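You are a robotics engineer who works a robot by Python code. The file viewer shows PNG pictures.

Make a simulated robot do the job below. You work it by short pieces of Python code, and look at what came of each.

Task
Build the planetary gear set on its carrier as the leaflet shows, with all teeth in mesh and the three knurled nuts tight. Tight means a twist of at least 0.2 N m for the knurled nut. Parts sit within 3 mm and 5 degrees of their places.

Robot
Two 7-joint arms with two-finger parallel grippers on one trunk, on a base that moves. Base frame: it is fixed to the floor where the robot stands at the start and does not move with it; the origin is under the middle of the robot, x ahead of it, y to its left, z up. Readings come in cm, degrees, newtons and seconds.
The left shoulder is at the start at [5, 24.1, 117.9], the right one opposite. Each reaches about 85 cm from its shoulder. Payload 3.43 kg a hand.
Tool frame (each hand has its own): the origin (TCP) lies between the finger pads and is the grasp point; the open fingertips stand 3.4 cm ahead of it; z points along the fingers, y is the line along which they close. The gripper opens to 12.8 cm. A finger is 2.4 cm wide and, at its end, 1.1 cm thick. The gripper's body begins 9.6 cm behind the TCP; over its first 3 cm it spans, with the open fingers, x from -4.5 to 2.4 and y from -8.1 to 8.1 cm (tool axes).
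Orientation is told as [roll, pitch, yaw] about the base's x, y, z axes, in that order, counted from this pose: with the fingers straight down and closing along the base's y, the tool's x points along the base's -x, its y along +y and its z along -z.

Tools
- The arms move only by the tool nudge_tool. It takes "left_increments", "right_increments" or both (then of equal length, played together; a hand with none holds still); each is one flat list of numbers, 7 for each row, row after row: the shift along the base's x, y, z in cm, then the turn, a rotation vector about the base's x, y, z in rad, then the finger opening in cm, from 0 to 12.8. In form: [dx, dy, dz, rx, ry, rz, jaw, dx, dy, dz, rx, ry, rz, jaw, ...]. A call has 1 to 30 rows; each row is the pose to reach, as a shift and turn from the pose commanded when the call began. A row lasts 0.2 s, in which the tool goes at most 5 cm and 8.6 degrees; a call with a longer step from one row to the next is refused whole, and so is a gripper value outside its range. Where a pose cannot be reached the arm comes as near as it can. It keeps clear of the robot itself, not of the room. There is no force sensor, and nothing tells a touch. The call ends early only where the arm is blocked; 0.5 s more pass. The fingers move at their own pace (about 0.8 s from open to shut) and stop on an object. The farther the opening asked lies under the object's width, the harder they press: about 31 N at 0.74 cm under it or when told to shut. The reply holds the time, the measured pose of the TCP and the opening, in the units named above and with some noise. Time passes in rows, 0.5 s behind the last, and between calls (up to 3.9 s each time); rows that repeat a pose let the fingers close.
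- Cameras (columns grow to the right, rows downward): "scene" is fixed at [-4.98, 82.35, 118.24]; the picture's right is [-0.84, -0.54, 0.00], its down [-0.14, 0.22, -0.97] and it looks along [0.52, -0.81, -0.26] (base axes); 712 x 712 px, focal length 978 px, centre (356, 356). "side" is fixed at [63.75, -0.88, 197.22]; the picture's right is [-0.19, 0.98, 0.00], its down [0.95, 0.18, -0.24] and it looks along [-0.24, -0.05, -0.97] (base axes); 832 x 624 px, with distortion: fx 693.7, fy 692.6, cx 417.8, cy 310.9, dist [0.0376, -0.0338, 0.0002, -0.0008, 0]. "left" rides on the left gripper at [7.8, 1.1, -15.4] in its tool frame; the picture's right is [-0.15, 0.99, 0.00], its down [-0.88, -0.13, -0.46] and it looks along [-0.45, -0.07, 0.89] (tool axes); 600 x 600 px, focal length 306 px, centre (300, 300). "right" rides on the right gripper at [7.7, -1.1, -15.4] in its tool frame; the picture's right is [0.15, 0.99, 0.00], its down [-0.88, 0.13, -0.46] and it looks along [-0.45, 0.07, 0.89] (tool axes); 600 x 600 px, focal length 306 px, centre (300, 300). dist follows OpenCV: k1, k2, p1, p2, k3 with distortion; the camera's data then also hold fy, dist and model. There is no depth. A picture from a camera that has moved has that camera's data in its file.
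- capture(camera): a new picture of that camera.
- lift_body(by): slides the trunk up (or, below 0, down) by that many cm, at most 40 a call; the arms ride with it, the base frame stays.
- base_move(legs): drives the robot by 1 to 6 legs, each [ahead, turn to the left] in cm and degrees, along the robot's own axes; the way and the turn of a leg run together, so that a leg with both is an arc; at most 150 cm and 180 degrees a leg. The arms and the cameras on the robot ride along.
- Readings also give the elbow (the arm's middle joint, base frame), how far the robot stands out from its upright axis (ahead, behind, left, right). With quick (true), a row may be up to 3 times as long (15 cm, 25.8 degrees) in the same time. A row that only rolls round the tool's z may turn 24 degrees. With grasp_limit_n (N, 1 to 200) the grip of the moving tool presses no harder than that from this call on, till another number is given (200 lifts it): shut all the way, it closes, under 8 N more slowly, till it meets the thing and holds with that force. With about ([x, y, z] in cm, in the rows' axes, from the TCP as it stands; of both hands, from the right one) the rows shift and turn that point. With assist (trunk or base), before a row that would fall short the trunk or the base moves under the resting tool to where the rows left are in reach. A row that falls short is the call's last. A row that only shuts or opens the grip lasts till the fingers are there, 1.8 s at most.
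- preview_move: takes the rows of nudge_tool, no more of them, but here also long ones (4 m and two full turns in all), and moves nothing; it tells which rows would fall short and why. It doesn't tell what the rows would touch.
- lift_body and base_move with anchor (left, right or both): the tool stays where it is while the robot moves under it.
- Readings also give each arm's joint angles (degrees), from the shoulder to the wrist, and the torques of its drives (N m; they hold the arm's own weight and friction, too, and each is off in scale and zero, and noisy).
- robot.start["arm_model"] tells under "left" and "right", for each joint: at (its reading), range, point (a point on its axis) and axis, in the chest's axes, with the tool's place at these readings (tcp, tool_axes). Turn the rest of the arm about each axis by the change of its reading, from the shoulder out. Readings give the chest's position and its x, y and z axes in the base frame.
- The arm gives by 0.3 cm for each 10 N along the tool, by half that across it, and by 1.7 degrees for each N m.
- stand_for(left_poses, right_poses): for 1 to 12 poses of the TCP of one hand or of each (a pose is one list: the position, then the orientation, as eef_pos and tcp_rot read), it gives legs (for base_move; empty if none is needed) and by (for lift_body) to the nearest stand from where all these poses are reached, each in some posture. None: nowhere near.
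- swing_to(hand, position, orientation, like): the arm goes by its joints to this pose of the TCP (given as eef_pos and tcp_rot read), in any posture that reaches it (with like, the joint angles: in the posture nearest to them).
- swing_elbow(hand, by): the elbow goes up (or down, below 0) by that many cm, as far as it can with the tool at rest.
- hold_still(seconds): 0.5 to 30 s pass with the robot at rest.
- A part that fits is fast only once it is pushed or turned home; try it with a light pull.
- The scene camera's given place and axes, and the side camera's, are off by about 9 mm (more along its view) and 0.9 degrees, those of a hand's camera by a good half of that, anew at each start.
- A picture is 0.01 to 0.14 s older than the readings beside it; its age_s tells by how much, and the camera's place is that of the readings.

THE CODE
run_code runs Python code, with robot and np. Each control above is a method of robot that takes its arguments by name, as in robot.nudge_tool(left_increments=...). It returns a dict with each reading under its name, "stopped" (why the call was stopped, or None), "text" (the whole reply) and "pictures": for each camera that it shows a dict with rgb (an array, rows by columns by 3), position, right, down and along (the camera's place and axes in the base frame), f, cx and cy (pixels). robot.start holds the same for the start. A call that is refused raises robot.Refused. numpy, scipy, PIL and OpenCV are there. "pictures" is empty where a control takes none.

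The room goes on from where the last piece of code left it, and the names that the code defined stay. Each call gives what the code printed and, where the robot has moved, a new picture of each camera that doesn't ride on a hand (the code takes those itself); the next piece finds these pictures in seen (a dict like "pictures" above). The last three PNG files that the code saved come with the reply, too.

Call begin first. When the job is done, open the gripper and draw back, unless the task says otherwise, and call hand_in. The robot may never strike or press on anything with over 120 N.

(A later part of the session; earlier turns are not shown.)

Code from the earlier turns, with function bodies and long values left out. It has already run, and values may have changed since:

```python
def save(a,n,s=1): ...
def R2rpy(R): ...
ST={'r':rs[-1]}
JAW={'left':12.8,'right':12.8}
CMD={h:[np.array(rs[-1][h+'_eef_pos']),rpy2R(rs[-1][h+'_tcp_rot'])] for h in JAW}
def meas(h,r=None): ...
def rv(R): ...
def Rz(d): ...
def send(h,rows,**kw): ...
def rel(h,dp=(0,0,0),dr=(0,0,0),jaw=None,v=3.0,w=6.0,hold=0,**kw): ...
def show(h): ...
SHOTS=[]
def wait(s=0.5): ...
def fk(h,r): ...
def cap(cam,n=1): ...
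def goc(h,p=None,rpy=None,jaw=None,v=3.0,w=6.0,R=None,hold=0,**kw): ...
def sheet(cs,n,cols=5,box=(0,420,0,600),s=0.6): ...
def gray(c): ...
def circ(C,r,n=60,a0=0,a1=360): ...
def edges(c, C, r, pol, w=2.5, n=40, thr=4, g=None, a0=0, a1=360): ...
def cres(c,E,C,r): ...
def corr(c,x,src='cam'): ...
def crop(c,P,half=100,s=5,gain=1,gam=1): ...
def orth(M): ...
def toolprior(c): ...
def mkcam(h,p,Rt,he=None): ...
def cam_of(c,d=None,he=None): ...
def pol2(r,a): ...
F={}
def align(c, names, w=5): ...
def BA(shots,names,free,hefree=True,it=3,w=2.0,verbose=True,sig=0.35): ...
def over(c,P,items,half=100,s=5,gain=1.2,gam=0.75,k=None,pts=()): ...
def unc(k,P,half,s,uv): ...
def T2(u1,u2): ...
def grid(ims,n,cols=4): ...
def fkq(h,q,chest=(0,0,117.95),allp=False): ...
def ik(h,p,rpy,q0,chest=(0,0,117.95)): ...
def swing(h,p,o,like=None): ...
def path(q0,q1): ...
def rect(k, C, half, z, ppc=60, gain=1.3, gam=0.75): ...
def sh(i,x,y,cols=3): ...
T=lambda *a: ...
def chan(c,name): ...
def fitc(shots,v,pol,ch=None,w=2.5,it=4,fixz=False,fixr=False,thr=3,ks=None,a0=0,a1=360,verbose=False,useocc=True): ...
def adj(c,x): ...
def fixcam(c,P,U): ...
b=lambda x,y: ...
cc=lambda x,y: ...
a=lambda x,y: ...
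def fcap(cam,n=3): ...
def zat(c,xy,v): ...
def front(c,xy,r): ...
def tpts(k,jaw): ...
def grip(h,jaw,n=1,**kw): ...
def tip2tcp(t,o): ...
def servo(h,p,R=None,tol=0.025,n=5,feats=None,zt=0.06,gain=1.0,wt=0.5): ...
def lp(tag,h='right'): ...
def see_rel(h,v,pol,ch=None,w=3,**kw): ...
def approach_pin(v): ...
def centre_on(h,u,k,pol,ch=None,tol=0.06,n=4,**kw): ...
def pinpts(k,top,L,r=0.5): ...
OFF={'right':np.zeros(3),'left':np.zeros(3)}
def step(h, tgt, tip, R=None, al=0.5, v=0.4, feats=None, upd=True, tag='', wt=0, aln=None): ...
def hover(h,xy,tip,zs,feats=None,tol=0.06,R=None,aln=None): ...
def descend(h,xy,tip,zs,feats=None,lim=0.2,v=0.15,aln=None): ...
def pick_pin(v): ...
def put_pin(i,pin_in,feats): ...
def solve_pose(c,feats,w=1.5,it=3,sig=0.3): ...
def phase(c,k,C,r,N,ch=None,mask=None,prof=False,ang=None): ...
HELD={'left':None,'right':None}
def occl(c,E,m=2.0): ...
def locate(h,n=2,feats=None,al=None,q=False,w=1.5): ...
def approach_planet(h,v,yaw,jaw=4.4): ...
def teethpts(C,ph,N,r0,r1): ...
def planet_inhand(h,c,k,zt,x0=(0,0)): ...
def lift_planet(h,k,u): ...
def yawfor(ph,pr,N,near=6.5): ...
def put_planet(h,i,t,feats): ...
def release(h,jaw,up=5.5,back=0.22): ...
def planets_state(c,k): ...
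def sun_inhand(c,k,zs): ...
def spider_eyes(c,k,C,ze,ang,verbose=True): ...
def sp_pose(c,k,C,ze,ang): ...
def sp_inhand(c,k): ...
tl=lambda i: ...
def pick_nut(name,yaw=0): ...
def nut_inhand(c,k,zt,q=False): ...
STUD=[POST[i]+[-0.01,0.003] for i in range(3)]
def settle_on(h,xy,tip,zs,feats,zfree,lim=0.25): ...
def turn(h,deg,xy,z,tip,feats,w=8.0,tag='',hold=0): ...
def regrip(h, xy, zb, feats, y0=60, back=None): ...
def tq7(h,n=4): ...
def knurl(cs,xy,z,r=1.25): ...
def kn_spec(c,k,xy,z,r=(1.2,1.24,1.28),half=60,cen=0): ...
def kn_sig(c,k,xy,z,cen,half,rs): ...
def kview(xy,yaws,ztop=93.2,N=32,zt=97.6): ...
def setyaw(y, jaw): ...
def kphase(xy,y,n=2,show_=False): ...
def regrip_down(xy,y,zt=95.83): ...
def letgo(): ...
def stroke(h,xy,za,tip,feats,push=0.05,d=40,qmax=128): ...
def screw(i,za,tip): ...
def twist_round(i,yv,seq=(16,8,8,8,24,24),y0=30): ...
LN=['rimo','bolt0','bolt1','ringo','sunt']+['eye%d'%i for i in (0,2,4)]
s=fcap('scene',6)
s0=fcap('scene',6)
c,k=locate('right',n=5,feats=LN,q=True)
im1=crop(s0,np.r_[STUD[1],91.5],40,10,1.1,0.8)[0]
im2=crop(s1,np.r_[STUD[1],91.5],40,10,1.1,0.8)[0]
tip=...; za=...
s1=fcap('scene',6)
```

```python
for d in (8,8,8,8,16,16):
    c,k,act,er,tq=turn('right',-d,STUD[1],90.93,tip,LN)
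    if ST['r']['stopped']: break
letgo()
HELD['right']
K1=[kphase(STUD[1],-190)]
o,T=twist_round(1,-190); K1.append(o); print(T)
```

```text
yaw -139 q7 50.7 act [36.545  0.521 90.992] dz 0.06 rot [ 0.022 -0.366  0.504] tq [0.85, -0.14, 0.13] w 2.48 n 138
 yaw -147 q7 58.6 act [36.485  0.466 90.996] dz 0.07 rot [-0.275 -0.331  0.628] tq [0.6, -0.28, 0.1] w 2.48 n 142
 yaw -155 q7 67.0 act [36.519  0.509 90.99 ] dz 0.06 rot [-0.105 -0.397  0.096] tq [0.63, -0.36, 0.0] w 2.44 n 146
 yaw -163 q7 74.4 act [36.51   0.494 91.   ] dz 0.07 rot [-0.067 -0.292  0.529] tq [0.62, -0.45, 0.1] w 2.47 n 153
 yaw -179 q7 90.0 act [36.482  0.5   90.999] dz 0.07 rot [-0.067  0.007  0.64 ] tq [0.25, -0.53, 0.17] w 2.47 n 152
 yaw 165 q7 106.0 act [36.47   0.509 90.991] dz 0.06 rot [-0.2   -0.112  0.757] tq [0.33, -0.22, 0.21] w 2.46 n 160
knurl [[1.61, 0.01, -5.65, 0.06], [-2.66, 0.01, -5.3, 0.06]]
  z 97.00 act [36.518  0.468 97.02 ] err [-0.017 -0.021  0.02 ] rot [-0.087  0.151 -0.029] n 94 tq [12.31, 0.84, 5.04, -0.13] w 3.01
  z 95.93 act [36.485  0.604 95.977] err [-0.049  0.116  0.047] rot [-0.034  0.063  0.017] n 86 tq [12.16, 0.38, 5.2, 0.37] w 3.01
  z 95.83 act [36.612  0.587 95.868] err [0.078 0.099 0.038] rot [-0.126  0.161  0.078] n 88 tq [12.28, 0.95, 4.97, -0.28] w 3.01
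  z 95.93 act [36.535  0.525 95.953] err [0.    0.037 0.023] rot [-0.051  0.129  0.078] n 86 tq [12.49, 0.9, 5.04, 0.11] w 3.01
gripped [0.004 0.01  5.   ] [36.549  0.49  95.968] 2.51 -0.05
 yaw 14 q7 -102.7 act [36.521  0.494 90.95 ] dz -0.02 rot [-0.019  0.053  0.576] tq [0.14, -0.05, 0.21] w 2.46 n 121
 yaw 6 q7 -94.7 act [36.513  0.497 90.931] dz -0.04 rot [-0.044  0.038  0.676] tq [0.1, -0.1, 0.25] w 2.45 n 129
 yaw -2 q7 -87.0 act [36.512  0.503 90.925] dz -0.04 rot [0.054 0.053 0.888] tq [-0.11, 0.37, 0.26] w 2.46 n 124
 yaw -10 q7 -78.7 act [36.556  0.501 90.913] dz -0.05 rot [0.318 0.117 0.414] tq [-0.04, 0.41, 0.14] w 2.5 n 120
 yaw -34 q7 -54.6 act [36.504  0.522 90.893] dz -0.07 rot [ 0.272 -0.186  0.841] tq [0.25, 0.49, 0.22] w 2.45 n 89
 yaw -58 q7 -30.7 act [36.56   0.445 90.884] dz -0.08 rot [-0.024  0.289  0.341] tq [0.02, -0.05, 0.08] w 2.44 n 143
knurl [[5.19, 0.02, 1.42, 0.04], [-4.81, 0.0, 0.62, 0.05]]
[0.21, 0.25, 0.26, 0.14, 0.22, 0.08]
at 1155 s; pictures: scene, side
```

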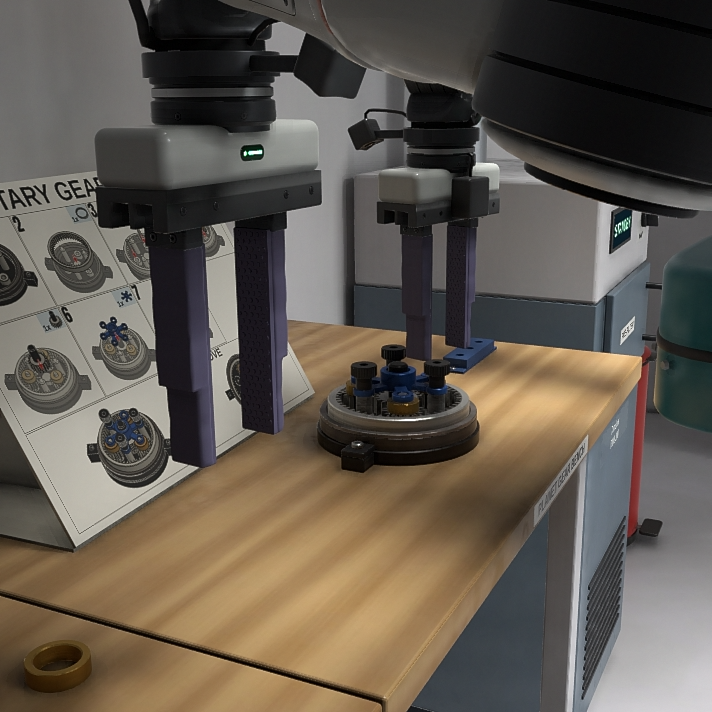

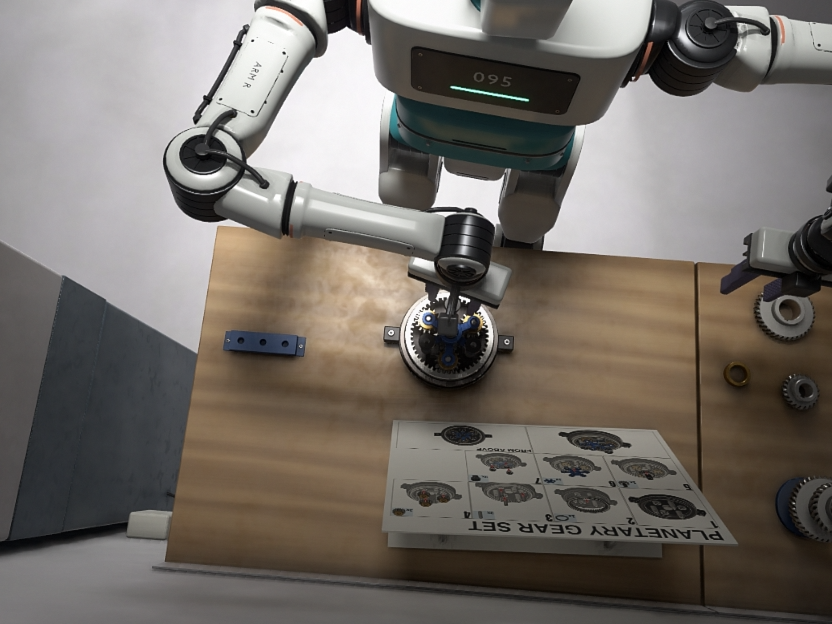

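```python
for j in range(2):
    o,T=twist_round(1,-190); K1.append(o); print(T)
```

```text
z 97.00 act [36.479  0.453 96.955] err [-0.055 -0.035 -0.045] rot [ 0.008  0.271 -0.128] n 92 tq [12.28, 0.93, 5.15, 0.03] w 3.03
  z 95.93 act [36.718  0.478 96.002] err [ 0.183 -0.01   0.072] rot [-0.069  0.293 -0.204] n 91 tq [11.91, -0.14, 4.91, -0.34] w 3.03
  z 95.83 act [36.621  0.456 95.868] err [ 0.086 -0.032  0.038] rot [-0.052  0.281 -0.158] n 88 tq [12.2, 0.66, 4.98, 0.22] w 3.03
  z 95.93 act [36.626  0.449 95.966] err [ 0.092 -0.039  0.036] rot [ 0.004  0.287 -0.196] n 88 tq [12.64, 0.17, 4.89, 0.05] w 3.03
  z 95.83 act [36.56   0.537 95.882] err [0.025 0.049 0.052] rot [-0.028  0.254 -0.143] n 88 tq [12.16, -0.39, 4.83, -0.16] w 3.03
gripped [0.029 0.01  5.   ] [36.579  0.511 95.877] 2.44 -0.06
 yaw 14 q7 -102.4 act [36.42   0.473 90.852] dz -0.02 rot [-0.07   0.127  0.486] tq [0.1, 0.07, 0.16] w 2.49 n 119
 yaw 6 q7 -94.1 act [36.402  0.484 90.835] dz -0.04 rot [-0.117  0.131  0.205] tq [0.02, 0.06, 0.05] w 2.48 n 129
 yaw -2 q7 -86.3 act [36.384  0.499 90.843] dz -0.03 rot [-0.056  0.216  0.445] tq [0.04, 0.03, 0.18] w 2.47 n 121
 yaw -10 q7 -78.4 act [36.373  0.518 90.804] dz -0.07 rot [0.028 0.091 0.59 ] tq [0.04, 0.08, 0.16] w 2.5 n 115
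 yaw -34 q7 -54.5 act [36.457  0.552 90.808] dz -0.07 rot [0.28  0.175 0.366] tq [0.0, 0.43, 0.17] w 2.43 n 97

Python died in this piece (out of memory, or a crash in a library). The names are as they were before it; the robot is as its last call left it.
at 1168 s; pictures: scene, side
```

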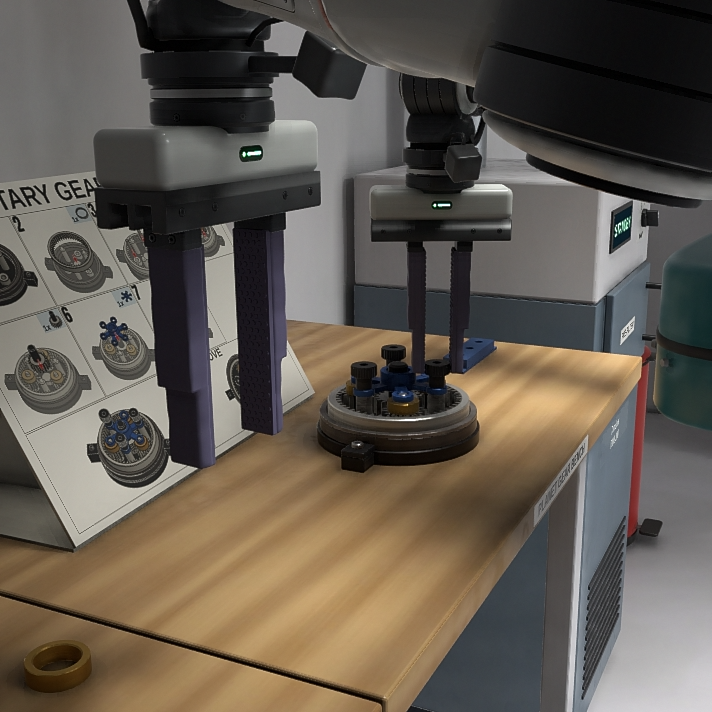

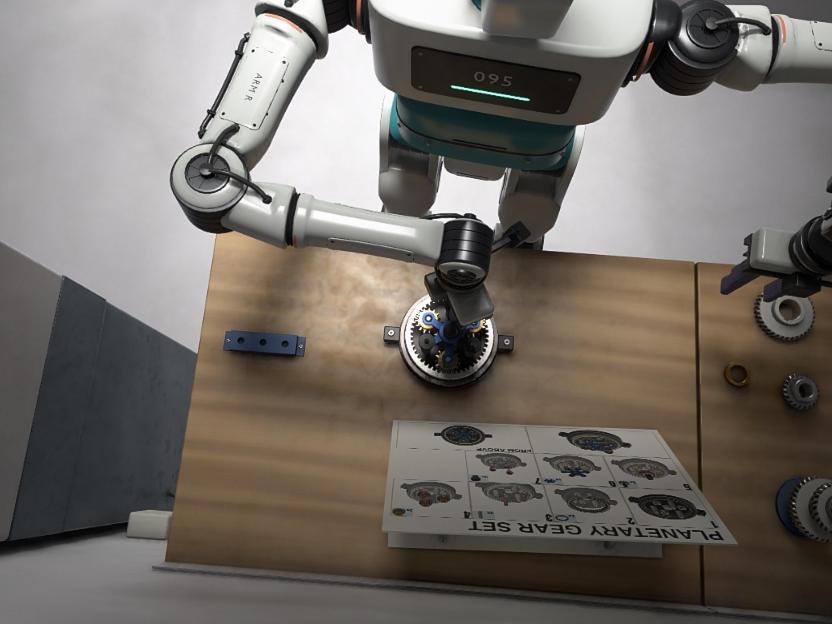

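```python
import sys,resource
print(resource.getrusage(resource.RUSAGE_SELF).ru_maxrss/1e3,'MB')
def sz(o,d=0):
    if isinstance(o,np.ndarray): return o.nbytes
    if d>4: return 0
    if isinstance(o,dict): return sum(sz(v,d+1) for v in list(o.values()))
    if isinstance(o,(list,tuple)): return sum(sz(v,d+1) for v in o)
    return 0
L=sorted([(sz(v)/1e6,n) for n,v in list(globals().items()) if not n.startswith('__')],reverse=True)[:20]; print(L)
```

```text
7769.356 MB
[(6932.303296, 'SHOTS'), (226.81584, 'CAL'), (226.81584, 'ALLC'), (138.9648, 'RV'), (54.012592, 'KV'), (52.220848, 'SV'), (49.3224, 'LV'), (41.772496, 'TV'), (31.32144, 'SPV'), (22.68144, 'PV'), (10.803184, 'c'), (10.383496, 'sd'), (7.564304, 'c1'), (7.20048, 'cg'), (7.200192, 'k2'), (7.200192, 'k'), (6.083424, 's1'), (6.083424, 's0'), (6.083424, 's'), (6.083424, 'cs')]
at 1168 s; pictures: none, as the robot has not moved
```

```python
SHOTS.clear()
import gc; gc.collect()
class _NoLog(list):
    def append(self,x): pass
SHOTS=_NoLog()
wait(0.5); show('right'); print(R2rpy(CMD['right'][1]), OFF['right'])
Rn=Rz(132)@CMD['right'][1]; p,Rm=meas('right'); print(R2rpy(Rn), np.degrees(rv(Rm@Rn.T)))
```

```text
right [36.57, 0.57, 95.78] [0.3, 0.0, -58.2] w 2.44 q [93.8, 13.6, -94.7, 106.0, -87.7, 85.3, -29.6] elb [35.49, -29.39, 121.5] chest [0.14, 0.09, 119.95]
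[  0.   0. 170.] [0.048 0.044 0.052]
[  0.   0. -58.] [ 0.159 -0.255 -0.2  ]
at 1169 s; pictures: scene, side
```

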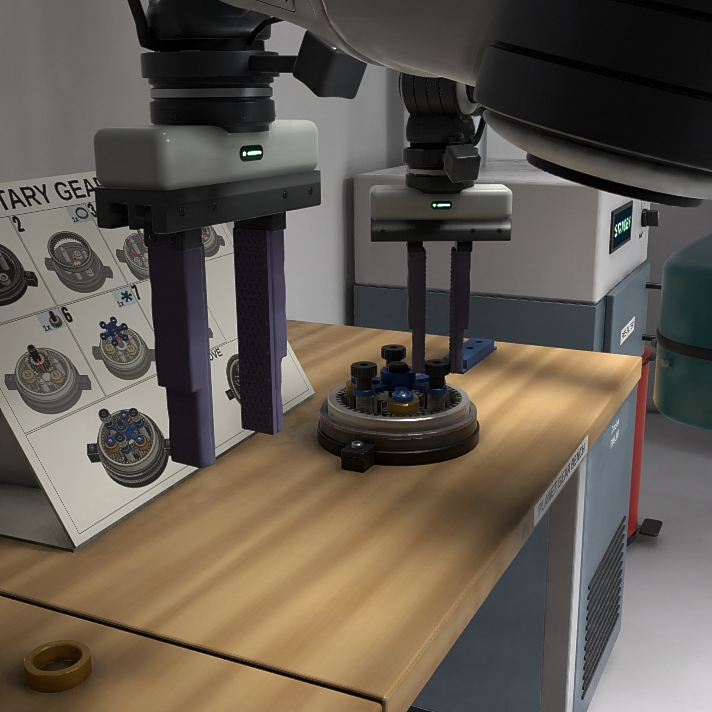

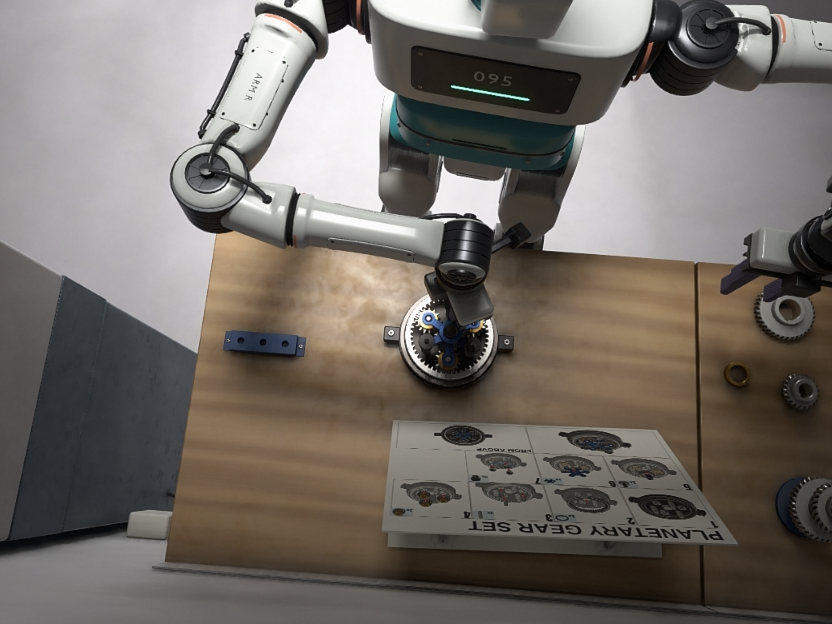

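```python
OFF['right']=np.array([0.08,0.02,0.08])
CMD['right']=[np.r_[STUD[1],90.877]-OFF['right']-Rn@np.array([0.029,0.01,5.0]),Rn]; JAW['right']=0.5
letgo(); wait(0.5); show('right'); print(CMD['right'][0])
K1.append(kphase(STUD[1],-190)); show('right'); print(CMD['right'][0],R2rpy(CMD['right'][1]))
o,T=twist_round(1,-190); K1.append(o); print(T)
```

```text
right [36.32, 0.5, 97.37] [0.3, 0.0, -58.2] w 3.07 q [95.1, 13.8, -93.2, 106.4, -85.9, 86.6, -29.5] elb [35.42, -29.96, 122.38] chest [0.11, 0.06, 119.95]
[36.462  0.438 97.397]
knurl [[5.07, 0.01, -2.24, 0.07], [5.54, 0.01, -2.1, 0.07]]
right [36.51, 0.54, 97.66] [0.1, -0.1, 170.1] w 5.05 q [97.6, 13.5, -95.1, 105.5, -83.7, 84.8, 101.3] elb [35.48, -29.47, 123.99] chest [0.11, 0.06, 119.95]
[36.535  0.488 97.65 ] [  0.   0. 170.]
  z 97.00 act [36.288  0.503 97.011] err [-0.247  0.014  0.011] rot [ 0.051 -0.154 -0.083] n 90 tq [12.69, 0.66, 4.76, -0.2] w 3.09
  z 95.93 act [36.555  0.52  95.86 ] err [ 0.021  0.032 -0.07 ] rot [ 0.074 -0.117 -0.083] n 87 tq [12.1, -0.07, 4.75, -0.16] w 3.09
  z 95.83 act [36.554  0.522 95.74 ] err [ 0.02   0.034 -0.09 ] rot [ 0.092 -0.157 -0.065] n 90 tq [12.12, -0.23, 4.9, 0.02] w 3.09
  z 95.93 act [36.541  0.535 95.96 ] err [0.006 0.047 0.03 ] rot [ 0.052 -0.184 -0.081] n 85 tq [12.61, 0.25, 4.98, 0.05] w 3.09
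gripped [0.041 0.01  5.   ] [36.557  0.51  95.969] 2.45 -0.06
 yaw 14 q7 -102.2 act [36.524  0.489 90.939] dz -0.03 rot [-0.198 -0.245  0.451] tq [0.1, -0.06, 0.14] w 2.51 n 122
 yaw 6 q7 -94.1 act [36.521  0.507 90.934] dz -0.04 rot [ 0.068 -0.025  0.237] tq [-0.01, -0.06, 0.06] w 2.49 n 131
 yaw -2 q7 -86.3 act [36.545  0.517 90.922] dz -0.05 rot [ 0.096 -0.126  0.312] tq [-0.09, 0.3, 0.11] w 2.45 n 123
 yaw -10 q7 -78.6 act [36.437  0.521 90.913] dz -0.06 rot [0.221 0.276 0.505] tq [-0.15, 0.48, 0.18] w 2.51 n 119
 yaw -34 q7 -54.3 act [36.543  0.502 90.913] dz -0.06 rot [ 0.39  -0.171  0.368] tq [0.3, 0.56, 0.14] w 2.5 n 97
 yaw -58 q7 -30.1 act [36.615  0.378 90.893] dz -0.08 rot [-0.115 -0.036  0.07 ] tq [0.16, 0.08, 0.02] w 2.51 n 144
knurl [[4.91, 0.0, -4.25, 0.06], [1.29, 0.01, -3.75, 0.07]]
[0.14, 0.06, 0.11, 0.18, 0.14, 0.02]
at 1196 s; pictures: scene, side
```

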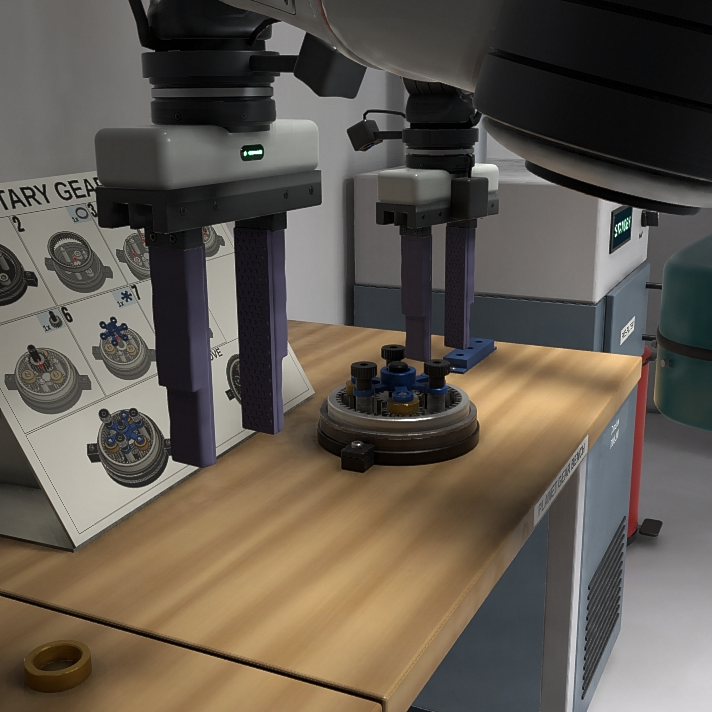

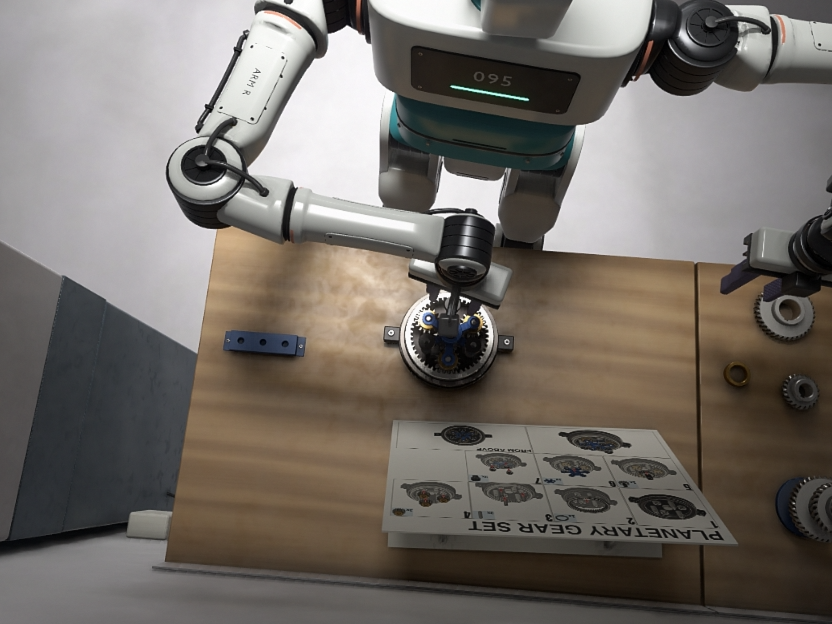

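```python
goc('right',np.r_[STUD[1],99.5],v=0.8); setyaw(50,5.0); goc('right',np.r_[STUD[0],99.5],v=1.5); show('right')
K0=[kphase(STUD[0],50)]
o,T=twist_round(0,50); K0.append(o); print(T)
```

```text
right [42.17, 4.72, 99.45] [0.1, 0.1, 49.9] w 4.97 q [91.6, 4.6, -86.6, 86.2, -88.5, 93.7, -148.1] elb [35.86, -24.52, 120.86] chest [0.08, 0.01, 120.04]
knurl [[-0.7, 0.07, -0.96, 0.02], [-0.56, 0.06, -0.42, 0.01]]
  z 97.00 act [42.277  4.674 96.986] err [-0.017 -0.07  -0.014] rot [-0.037  0.012 -0.131] n 201 tq [13.9, 0.67, 5.0, 0.23] w 3.08
  z 95.93 act [42.265  4.697 95.893] err [-0.029 -0.047 -0.037] rot [-0.087  0.01  -0.147] n 198 tq [13.34, -0.51, 5.1, 0.3] w 3.08
  z 95.83 act [42.266  4.86  95.802] err [-0.029  0.116 -0.028] rot [-0.041  0.024 -0.083] n 201 tq [13.34, -0.51, 4.95, 0.09] w 3.08
  z 95.93 act [42.245  4.768 95.929] err [-0.05   0.024 -0.001] rot [-0.034  0.017 -0.157] n 196 tq [13.97, -0.61, 5.19, 0.08] w 3.08
gripped [-0.024  0.01   5.   ] [42.278  4.727 95.948] 2.48 -0.05
 yaw 14 q7 -112.5 act [42.211  4.703 90.938] dz -0.01 rot [-0.138  0.025  0.572] tq [-0.1, -0.01, 0.13] w 2.47 n 194
 yaw 6 q7 -104.6 act [42.231  4.715 90.945] dz -0.00 rot [-0.103 -0.002  0.678] tq [0.05, 0.05, 0.22] w 2.48 n 183
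 yaw -2 q7 -96.5 act [42.218  4.719 90.932] dz -0.02 rot [-0.108 -0.01   0.553] tq [-0.02, 0.03, 0.1] w 2.5 n 169
 yaw -10 q7 -88.0 act [42.199  4.725 90.931] dz -0.02 rot [-0.03  -0.063  0.148] tq [0.22, 0.28, 0.0] w 2.46 n 164
 yaw -34 q7 -64.2 act [42.25   4.744 90.93 ] dz -0.02 rot [ 0.281 -0.005  0.174] tq [-0.06, 0.34, 0.11] w 2.49 n 178
 yaw -58 q7 -40.7 act [42.272  4.72  90.931] dz -0.02 rot [0.146 0.108 0.595] tq [0.14, 0.05, 0.14] w 2.49 n 166
knurl [[-4.72, 0.05, -3.92, 0.02], [-4.58, 0.06, -3.99, 0.03]]
[0.13, 0.22, 0.1, 0.0, 0.11, 0.14]
at 1222 s; pictures: scene, side
```

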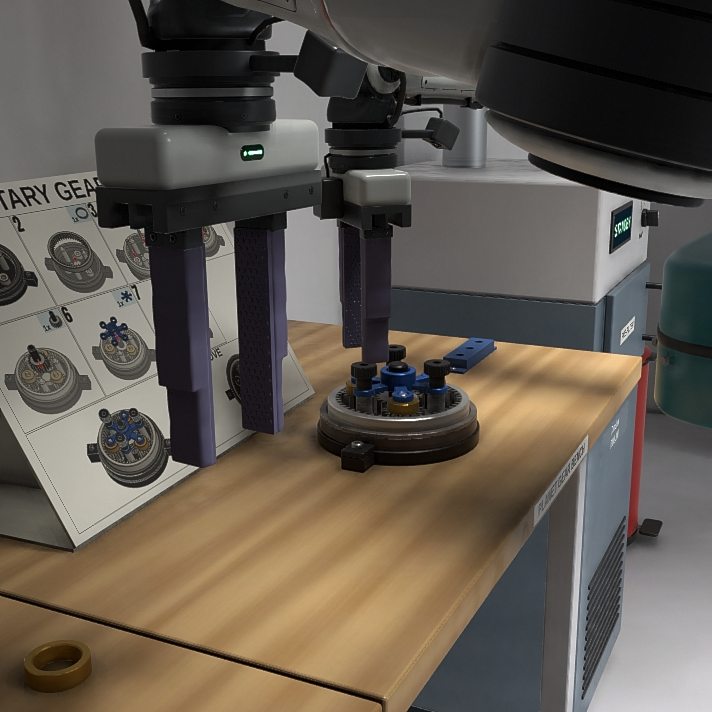

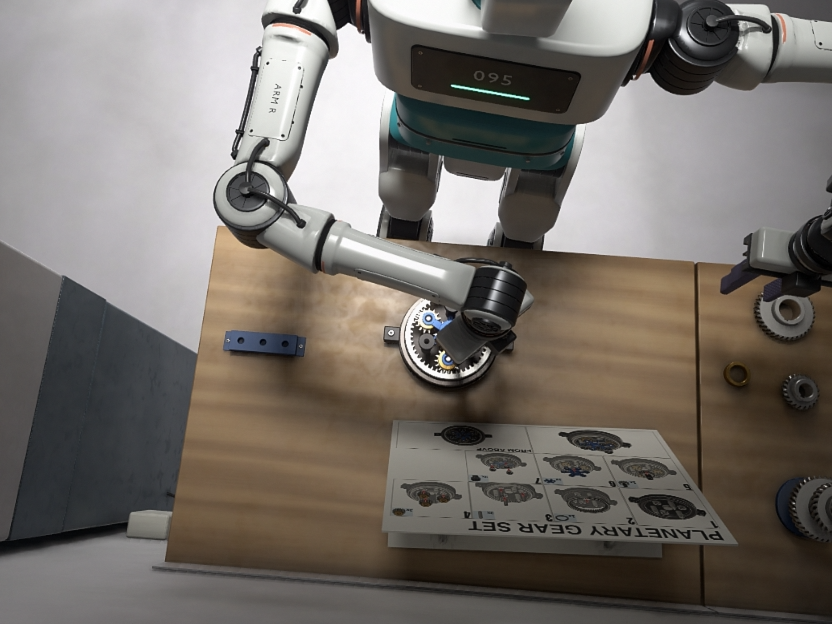

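```python
def tq7(n=4):
    return np.mean([wait(0.5)['right_joint torques'][6] for _ in range(n)])
def fine_round(i,y0=30,d=3,n=12):
    tip,z0=regrip_down(STUD[i],y0); b0=tq7(6); T=[]
    for j in range(n):
        p0,Rc=CMD['right']; a=p0+Rc@tip; Q=Rz(-d)
        r=send('right',[list(np.r_[a-Q@Rc@tip-p0,0,0,np.radians(-d),JAW['right']])])
        assert not r['stopped']
        t=r['right_joint torques'][6]
        if t-b0>0.17: t=tq7(4)
        T.append(t)
    grip('right',3.05); b1=tq7(6); rel('right',[0,0,1.6],v=0.5)
    print('nut',i,'baseline %.3f %.3f'%(b0,b1),'held torque',np.round(np.array(T)-(b0+b1)/2,2).tolist()); return T
T=fine_round(0); K0.append(kphase(STUD[0],50))
```

```text
z 97.00 act [42.247  4.7   96.939] err [-0.048 -0.044 -0.061] rot [-0.202  0.058  0.329] n 198 tq [13.7, 0.32, 5.09, 0.22] w 3.07
  z 95.93 act [42.323  4.811 95.994] err [0.029 0.067 0.064] rot [-0.296  0.016  0.315] n 198 tq [12.97, -0.36, 4.99, 0.09] w 3.07
  z 95.83 act [42.317  4.817 95.871] err [0.022 0.073 0.041] rot [-0.235  0.049  0.352] n 196 tq [13.32, 0.23, 5.11, 0.29] w 3.07
  z 95.93 act [42.316  4.812 95.875] err [ 0.022  0.068 -0.055] rot [-0.195  0.038  0.342] n 198 tq [13.65, 0.43, 5.12, 0.47] w 3.07
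  z 95.83 act [42.32   4.811 95.88 ] err [0.025 0.067 0.05 ] rot [-0.193  0.037  0.32 ] n 199 tq [13.62, 0.25, 5.14, 0.21] w 3.07
  z 95.93 act [42.308  4.657 95.884] err [ 0.013 -0.087 -0.046] rot [-0.214  0.02   0.289] n 200 tq [13.41, 0.04, 5.01, 0.67] w 3.07
  z 95.83 act [42.308  4.656 95.774] err [ 0.014 -0.088 -0.056] rot [-0.239  0.054  0.295] n 198 tq [13.12, -0.19, 4.94, 0.29] w 3.07
  z 95.93 act [42.248  4.743 95.873] err [-0.047 -0.001 -0.057] rot [-0.158  0.055  0.349] n 195 tq [13.61, -0.69, 5.15, -0.08] w 3.07
gripped [-0.049  0.01   5.   ] [42.26   4.73  95.884] 2.48 -0.06
nut 0 baseline -0.065 -0.097 held torque [0.14, 0.14, 0.1, 0.15, 0.06, 0.16, 0.14, 0.16, 0.12, 0.11, 0.11, 0.12]
knurl [[2.17, 0.07, 3.15, 0.02], [2.37, 0.06, 2.01, 0.03]]
at 1264 s; pictures: scene, side
```

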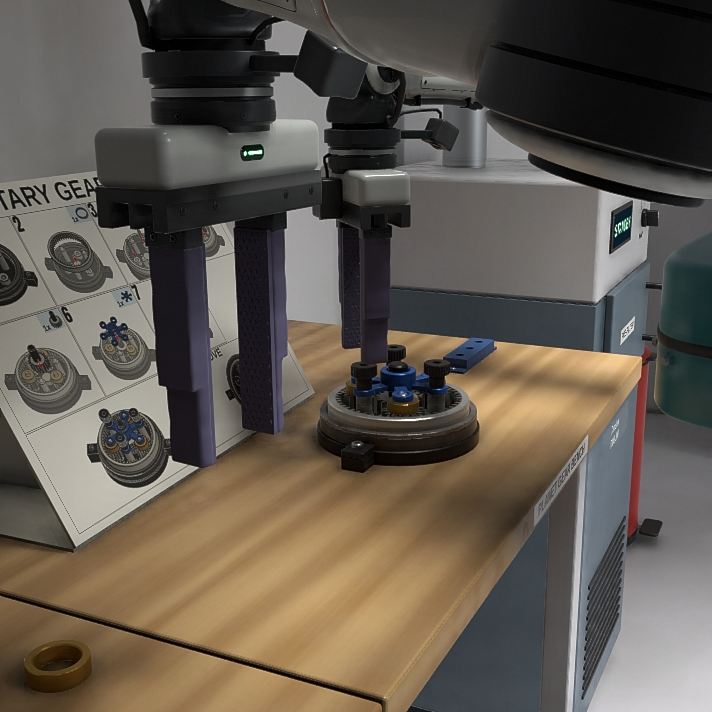

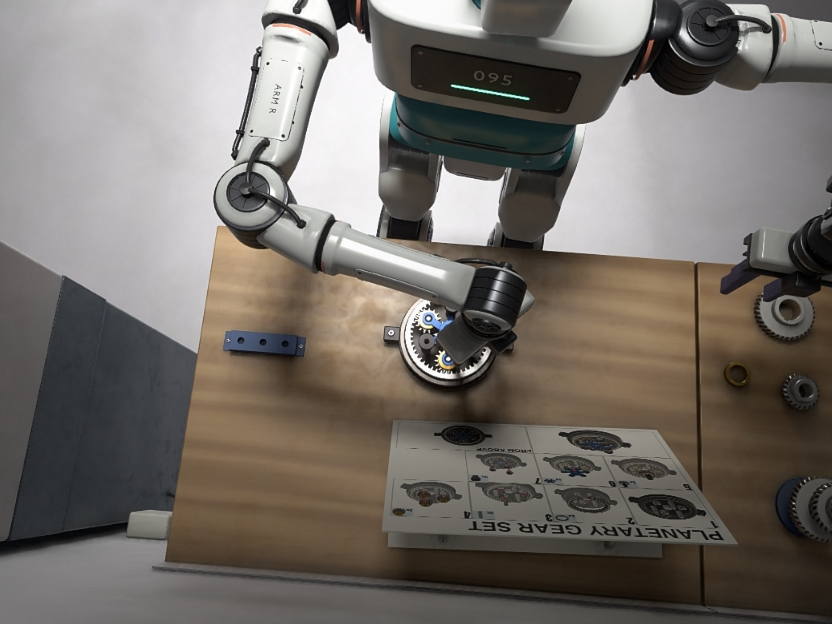

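```python
print({n:np.round(v[0],2).tolist() for n,v in F.items()}); print(HELD['right'] if not isinstance(HELD['right'],np.ndarray) else HELD['right'].shape)
c,k=locate('right',n=4,feats=LN)
save(crop(cam_of(c),np.r_[STUD[0],92.5],90,5,1.3,0.7)[0],'a.png')
```

```text
{'pad': [40.64, 0.95, 87.56, 1.32], 'boss0': [44.76, 1.42, 87.62, 1.2], 'hole0': [44.76, 1.42, 87.59, 0.55], 'boss1': [38.2, 4.27, 87.64, 1.19], 'hole1': [38.2, 4.27, 87.63, 0.55], 'boss2': [39.0, -2.83, 87.63, 1.19], 'hole2': [39.01, -2.83, 87.63, 0.55], 'post0': [42.31, 4.74, 90.21, 0.8], 'post1': [36.54, 0.48, 90.26, 0.76], 'post2': [43.11, -2.37, 90.19, 0.8], 'ledge': [40.66, 0.95, 87.53, 6.43], 'rimin': [40.65, 0.95, 87.99, 7.28], 'nutA': [28.29, -8.44, 87.45, 0.38], 'nutB': [36.87, -16.24, 87.44, 0.38], 'p1h': [51.89, -18.66, 87.61, 0.59], 'p2h': [62.5, -28.97, 87.51, 0.58], 'nutC': [35.76, -29.71, 87.6, 0.4], 'p3h': [36.68, 16.0, 87.66, 0.6], 'ringo': [40.6, 0.95, 89.26, 7.01], 'ringi': [40.64, 0.97, 89.07, 6.32], 'bolt0': [41.69, -8.4, 87.44, 0.47], 'bolt1': [39.62, 10.3, 87.45, 0.5], 'rimo': [40.63, 0.95, 87.92, 7.93], 'stud0': [42.3, 4.74, 91.64, 0.31], 'stud1': [36.56, 0.49, 91.54, 0.29], 'stud2': [43.11, -2.37, 91.63, 0.31], 'eye0': [44.72, 1.45, 90.73, 1.05], 'eye1': [42.24, 4.75, 90.88, 1.06], 'eye2': [38.15, 4.3, 90.77, 1.04], 'eye3': [36.49, 0.51, 90.9, 1.05], 'eye4': [38.97, -2.8, 90.79, 1.02], 'eye5': [43.06, -2.33, 90.86, 1.06], 'sunt': [40.62, 0.9, 92.65, 0.77], 'sphub': [40.61, 0.99, 92.19, 1.76]}
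[[array([0.042, 0.008, 2.757, 1.35 ]), array([0.042, 0.008, 3.757, 1.35 ]), array([0.042, 0.008, 5.157, 0.85 ])]]
loc [42.192  4.845 97.659] [ 0.172 -0.    50.072] cmd [42.295  4.744 97.65 ] n 196 med 0.12 d [-0.081 -0.013  0.029]
at 1264 s; pictures: a.png
```

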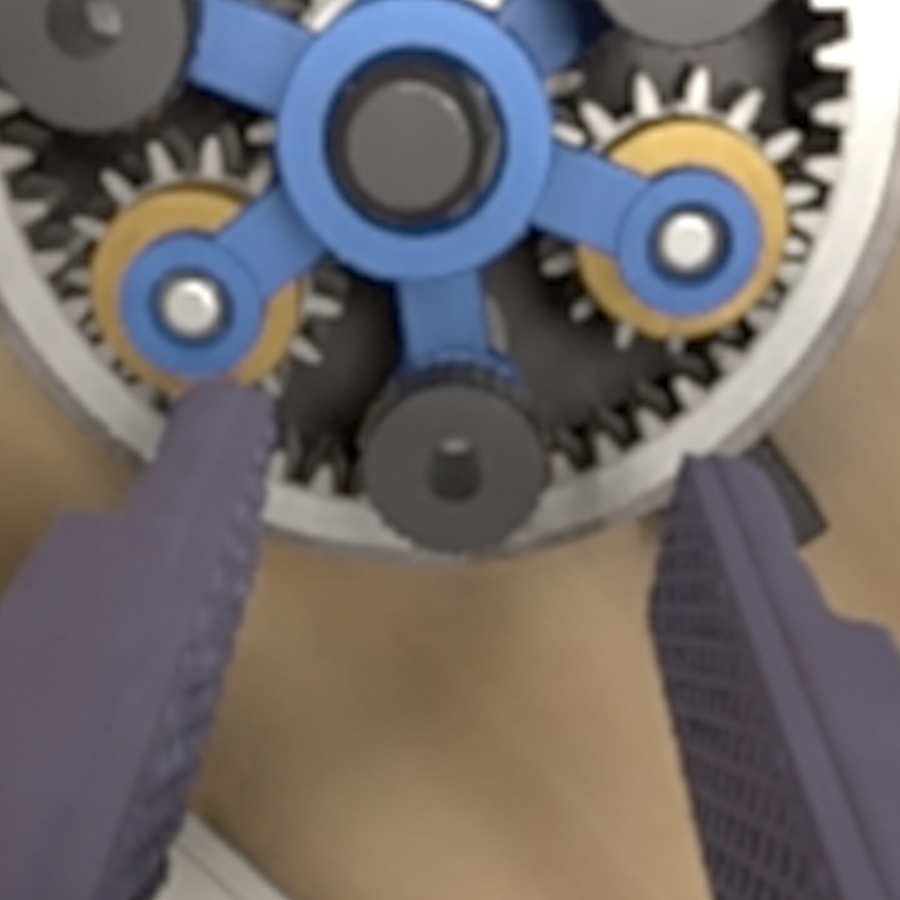

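```python
def kn_now(xy,y,n=3,half=40):
    c,k=locate('right',n=n,feats=LN,q=True)
    a=kn_sig(c,k,xy,92.4,y+180,half,(1.2,1.24,1.28))(28); b=kn_sig(c,k,xy,93.28,y,half,(1.2,1.24,1.28))(28)
    return c,k,np.array([np.degrees(np.angle(a))/28,abs(a),np.degrees(np.angle(b))/28,abs(b)])
def deep_down(xy,y,zt=94.9):
    h='right'; tp=np.zeros(3); setyaw(y,JAW[h]); grip(h,3.4)
    c,k,e=step(h,np.r_[xy,97.0],tp,al=0.5,v=0.5,feats=LN,tag=' ',wt=0.5)
    assert np.linalg.norm(e[:2])<0.3
    c,k,e=step(h,np.r_[xy,zt+0.1],tp,al=0.35,v=0.3,feats=LN,tag=' ')
    for i in range(4):
        c,k,e=step(h,np.r_[xy,zt+0.1*(i%2)],tp,al=0.3,v=0.2,feats=LN,tag=' ')
        if np.linalg.norm(e[:2])<0.07: break
    b0=tq7(4)
    grip(h,0.0); wait(0.5); c,k=locate(h,n=1,feats=LN,q=True)
    tip=k['R'].T@(np.r_[xy,k['p'][2]-3]-k['p']); tip[1]=0.01; print('gripped',tip,k['p'],ST['r'][h+'_gripper_width'],'base',b0); return tip,b0
def twist(tip,d,rows=1):
    p0,Rc=CMD['right']; a=p0+Rc@tip
    r=send('right',[list(np.r_[a-Rz(-d*(j+1)/rows)@Rc@tip-p0,0,0,np.radians(-d*(j+1)/rows),JAW['right']]) for j in range(rows)])
    assert not r['stopped']; return r
HELD['right']=[[np.array([0,0,1.6,1.35]),np.array([0,0,2.6,1.35]),np.array([0,0,4.0,0.85])]]
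tip,b0=deep_down(STUD[0],68)
c,k,kn=kn_now(STUD[0],68); print(kn)
save(crop(cam_of(c),np.r_[STUD[0],92.5],60,7,1.3,0.7)[0],'a.png')
for j in range(10):
    r=twist(tip,3); y=R2rpy(CMD['right'][1])[2]; c,k,kn=kn_now(STUD[0],y)
    print('yaw %.0f'%y,'tq %.2f'%(r['right_joint torques'][6]-b0),'rot',np.degrees(rv(k['R']@CMD['right'][1].T)),'p',k['p'],'kn',kn,'w',r['right_gripper_width'])
```

```text
z 97.00 act [42.297  4.663 97.114] err [ 0.002 -0.082  0.114] rot [0.072 0.221 0.273] n 194 tq [13.75, 0.03, 4.93, 0.3] w 3.38
  z 95.00 act [42.343  4.733 94.975] err [ 0.049 -0.011 -0.025] rot [0.121 0.213 0.237] n 183 tq [13.25, -0.35, 5.12, 0.32] w 3.38
  z 94.90 act [42.279  4.824 94.865] err [-0.016  0.079 -0.035] rot [0.091 0.227 0.271] n 186 tq [13.46, -0.83, 5.17, 0.2] w 3.38
  z 95.00 act [42.288  4.82  94.987] err [-0.007  0.076 -0.013] rot [0.114 0.196 0.168] n 185 tq [13.88, -0.22, 5.09, 0.67] w 3.38
  z 94.90 act [42.275  4.717 94.876] err [-0.019 -0.027 -0.024] rot [0.144 0.173 0.237] n 196 tq [13.25, -0.42, 5.14, 0.34] w 3.38
gripped [-0.01  0.01  3.  ] [42.292  4.73  94.868] 2.45 base -0.08249999999999999
[3.526 0.071 2.461 0.013]
yaw 65 tq 0.20 rot [0.096 0.077 0.837] p [42.302  4.75  94.865] kn [3.462 0.083 2.069 0.014] w 2.44
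yaw 62 tq 0.29 rot [0.048 0.079 0.964] p [42.3    4.743 94.867] kn [3.085 0.083 4.685 0.012] w 2.48
yaw 59 tq 0.29 rot [ 0.061 -0.025  1.078] p [42.281  4.715 94.873] kn [ 2.62   0.085 -5.438  0.018] w 2.49
yaw 56 tq 0.25 rot [ 0.001 -0.043  0.904] p [42.271  4.696 94.876] kn [2.296 0.075 0.625 0.017] w 2.48
yaw 53 tq 0.20 rot [-0.027 -0.083  0.828] p [42.289  4.747 94.878] kn [1.513 0.057 4.862 0.012] w 2.51
yaw 50 tq 0.22 rot [ 0.005 -0.252  0.537] p [42.254  4.7   94.877] kn [ 1.362  0.069 -5.561  0.06 ] w 2.51
yaw 47 tq 0.20 rot [ 0.032 -0.166  0.317] p [42.24   4.68  94.883] kn [1.524 0.074 6.16  0.049] w 2.51
yaw 44 tq 0.13 rot [-0.084 -0.224  0.586] p [42.263  4.718 94.874] kn [1.354 0.052 5.537 0.035] w 2.51
yaw 41 tq 0.12 rot [-0.078 -0.199  0.351] p [42.248  4.703 94.876] kn [ 0.92   0.05  -6.423  0.068] w 2.5
yaw 38 tq 0.05 rot [-0.052 -0.176  0.536] p [42.242  4.697 94.874] kn [ 1.101  0.047 -6.027  0.006] w 2.47
at 1278 s; pictures: scene, side, a.png
```

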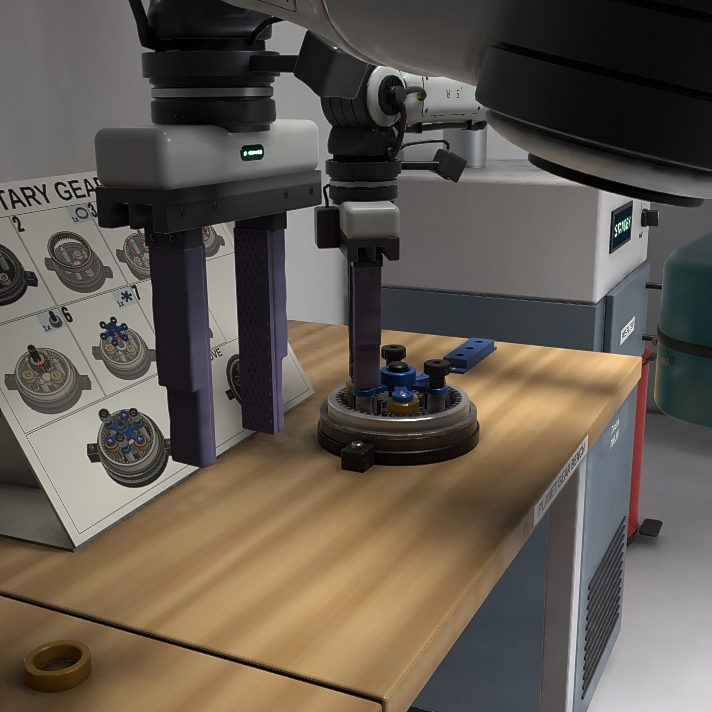

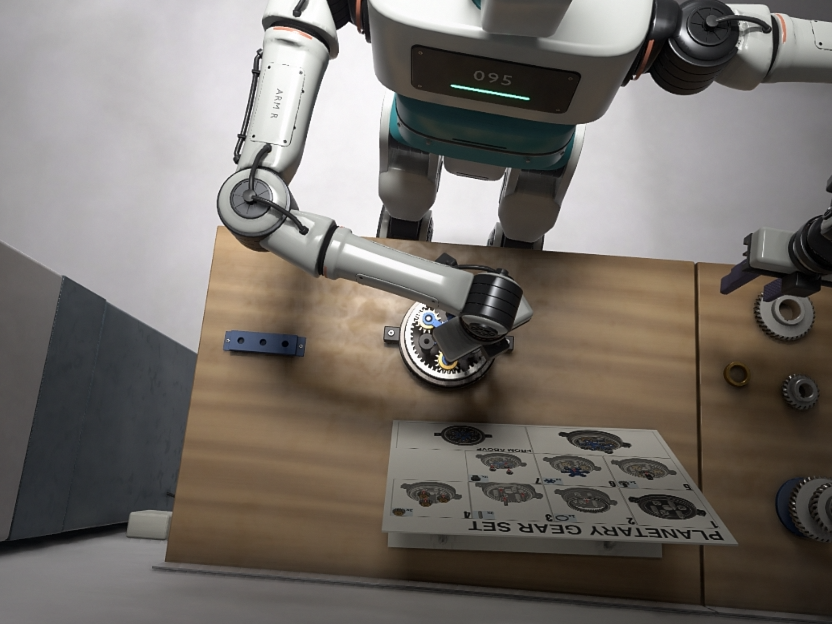

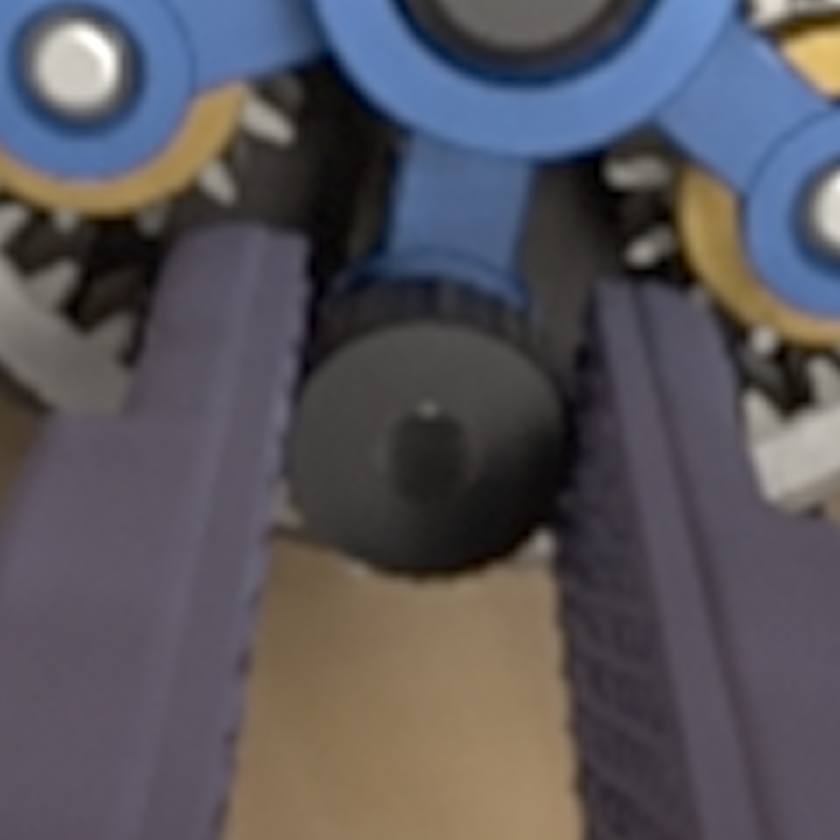

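```python
def short_strokes(xy,y0,tip,b0,n=4,seq=(6,4,5)):
    for j in range(n):
        grip('right',3.3); dy=(y0-R2rpy(CMD['right'][1])[2]+180)%360-180
        assert abs(dy)<70
        if abs(dy)>0.3: twist(tip,-dy,rows=int(np.ceil(abs(dy)/8)))
        c,k,kn=kn_now(xy,y0)
        grip('right',0.0); T=[]
        for d in seq: T.append(twist(tip,d)['right_joint torques'][6]-b0)
        print('knurl before',kn,'p',k['p'],'torque',np.round(T,2),'w',ST['r']['right_gripper_width'])
    grip('right',3.3); dy=(y0-R2rpy(CMD['right'][1])[2]+180)%360-180; twist(tip,-dy,rows=int(np.ceil(abs(dy)/8)))
    c,k,kn=kn_now(xy,y0); print('knurl after',kn)
short_strokes(STUD[0],67,tip,b0,n=5)
```

```text
knurl before [0.565 0.057 0.297 0.024] p [42.235  4.72  94.976] torque [0.26 0.33 0.28] w 2.48
knurl before [-1.047  0.073 -0.637  0.017] p [42.253  4.726 94.867] torque [0.22 0.31 0.27] w 2.47
knurl before [-2.432  0.073 -0.103  0.008] p [42.311  4.715 94.978] torque [0.12 0.29 0.3 ] w 2.46
knurl before [-3.211  0.074 -2.546  0.007] p [42.275  4.7   94.858] torque [0.15 0.25 0.25] w 2.45
knurl before [-4.991  0.07  -6.323  0.018] p [42.177  4.735 94.93 ] torque [0.1  0.2  0.34] w 2.45
knurl after [-5.623  0.063  3.257  0.015]
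at 1300 s; pictures: scene, side
```

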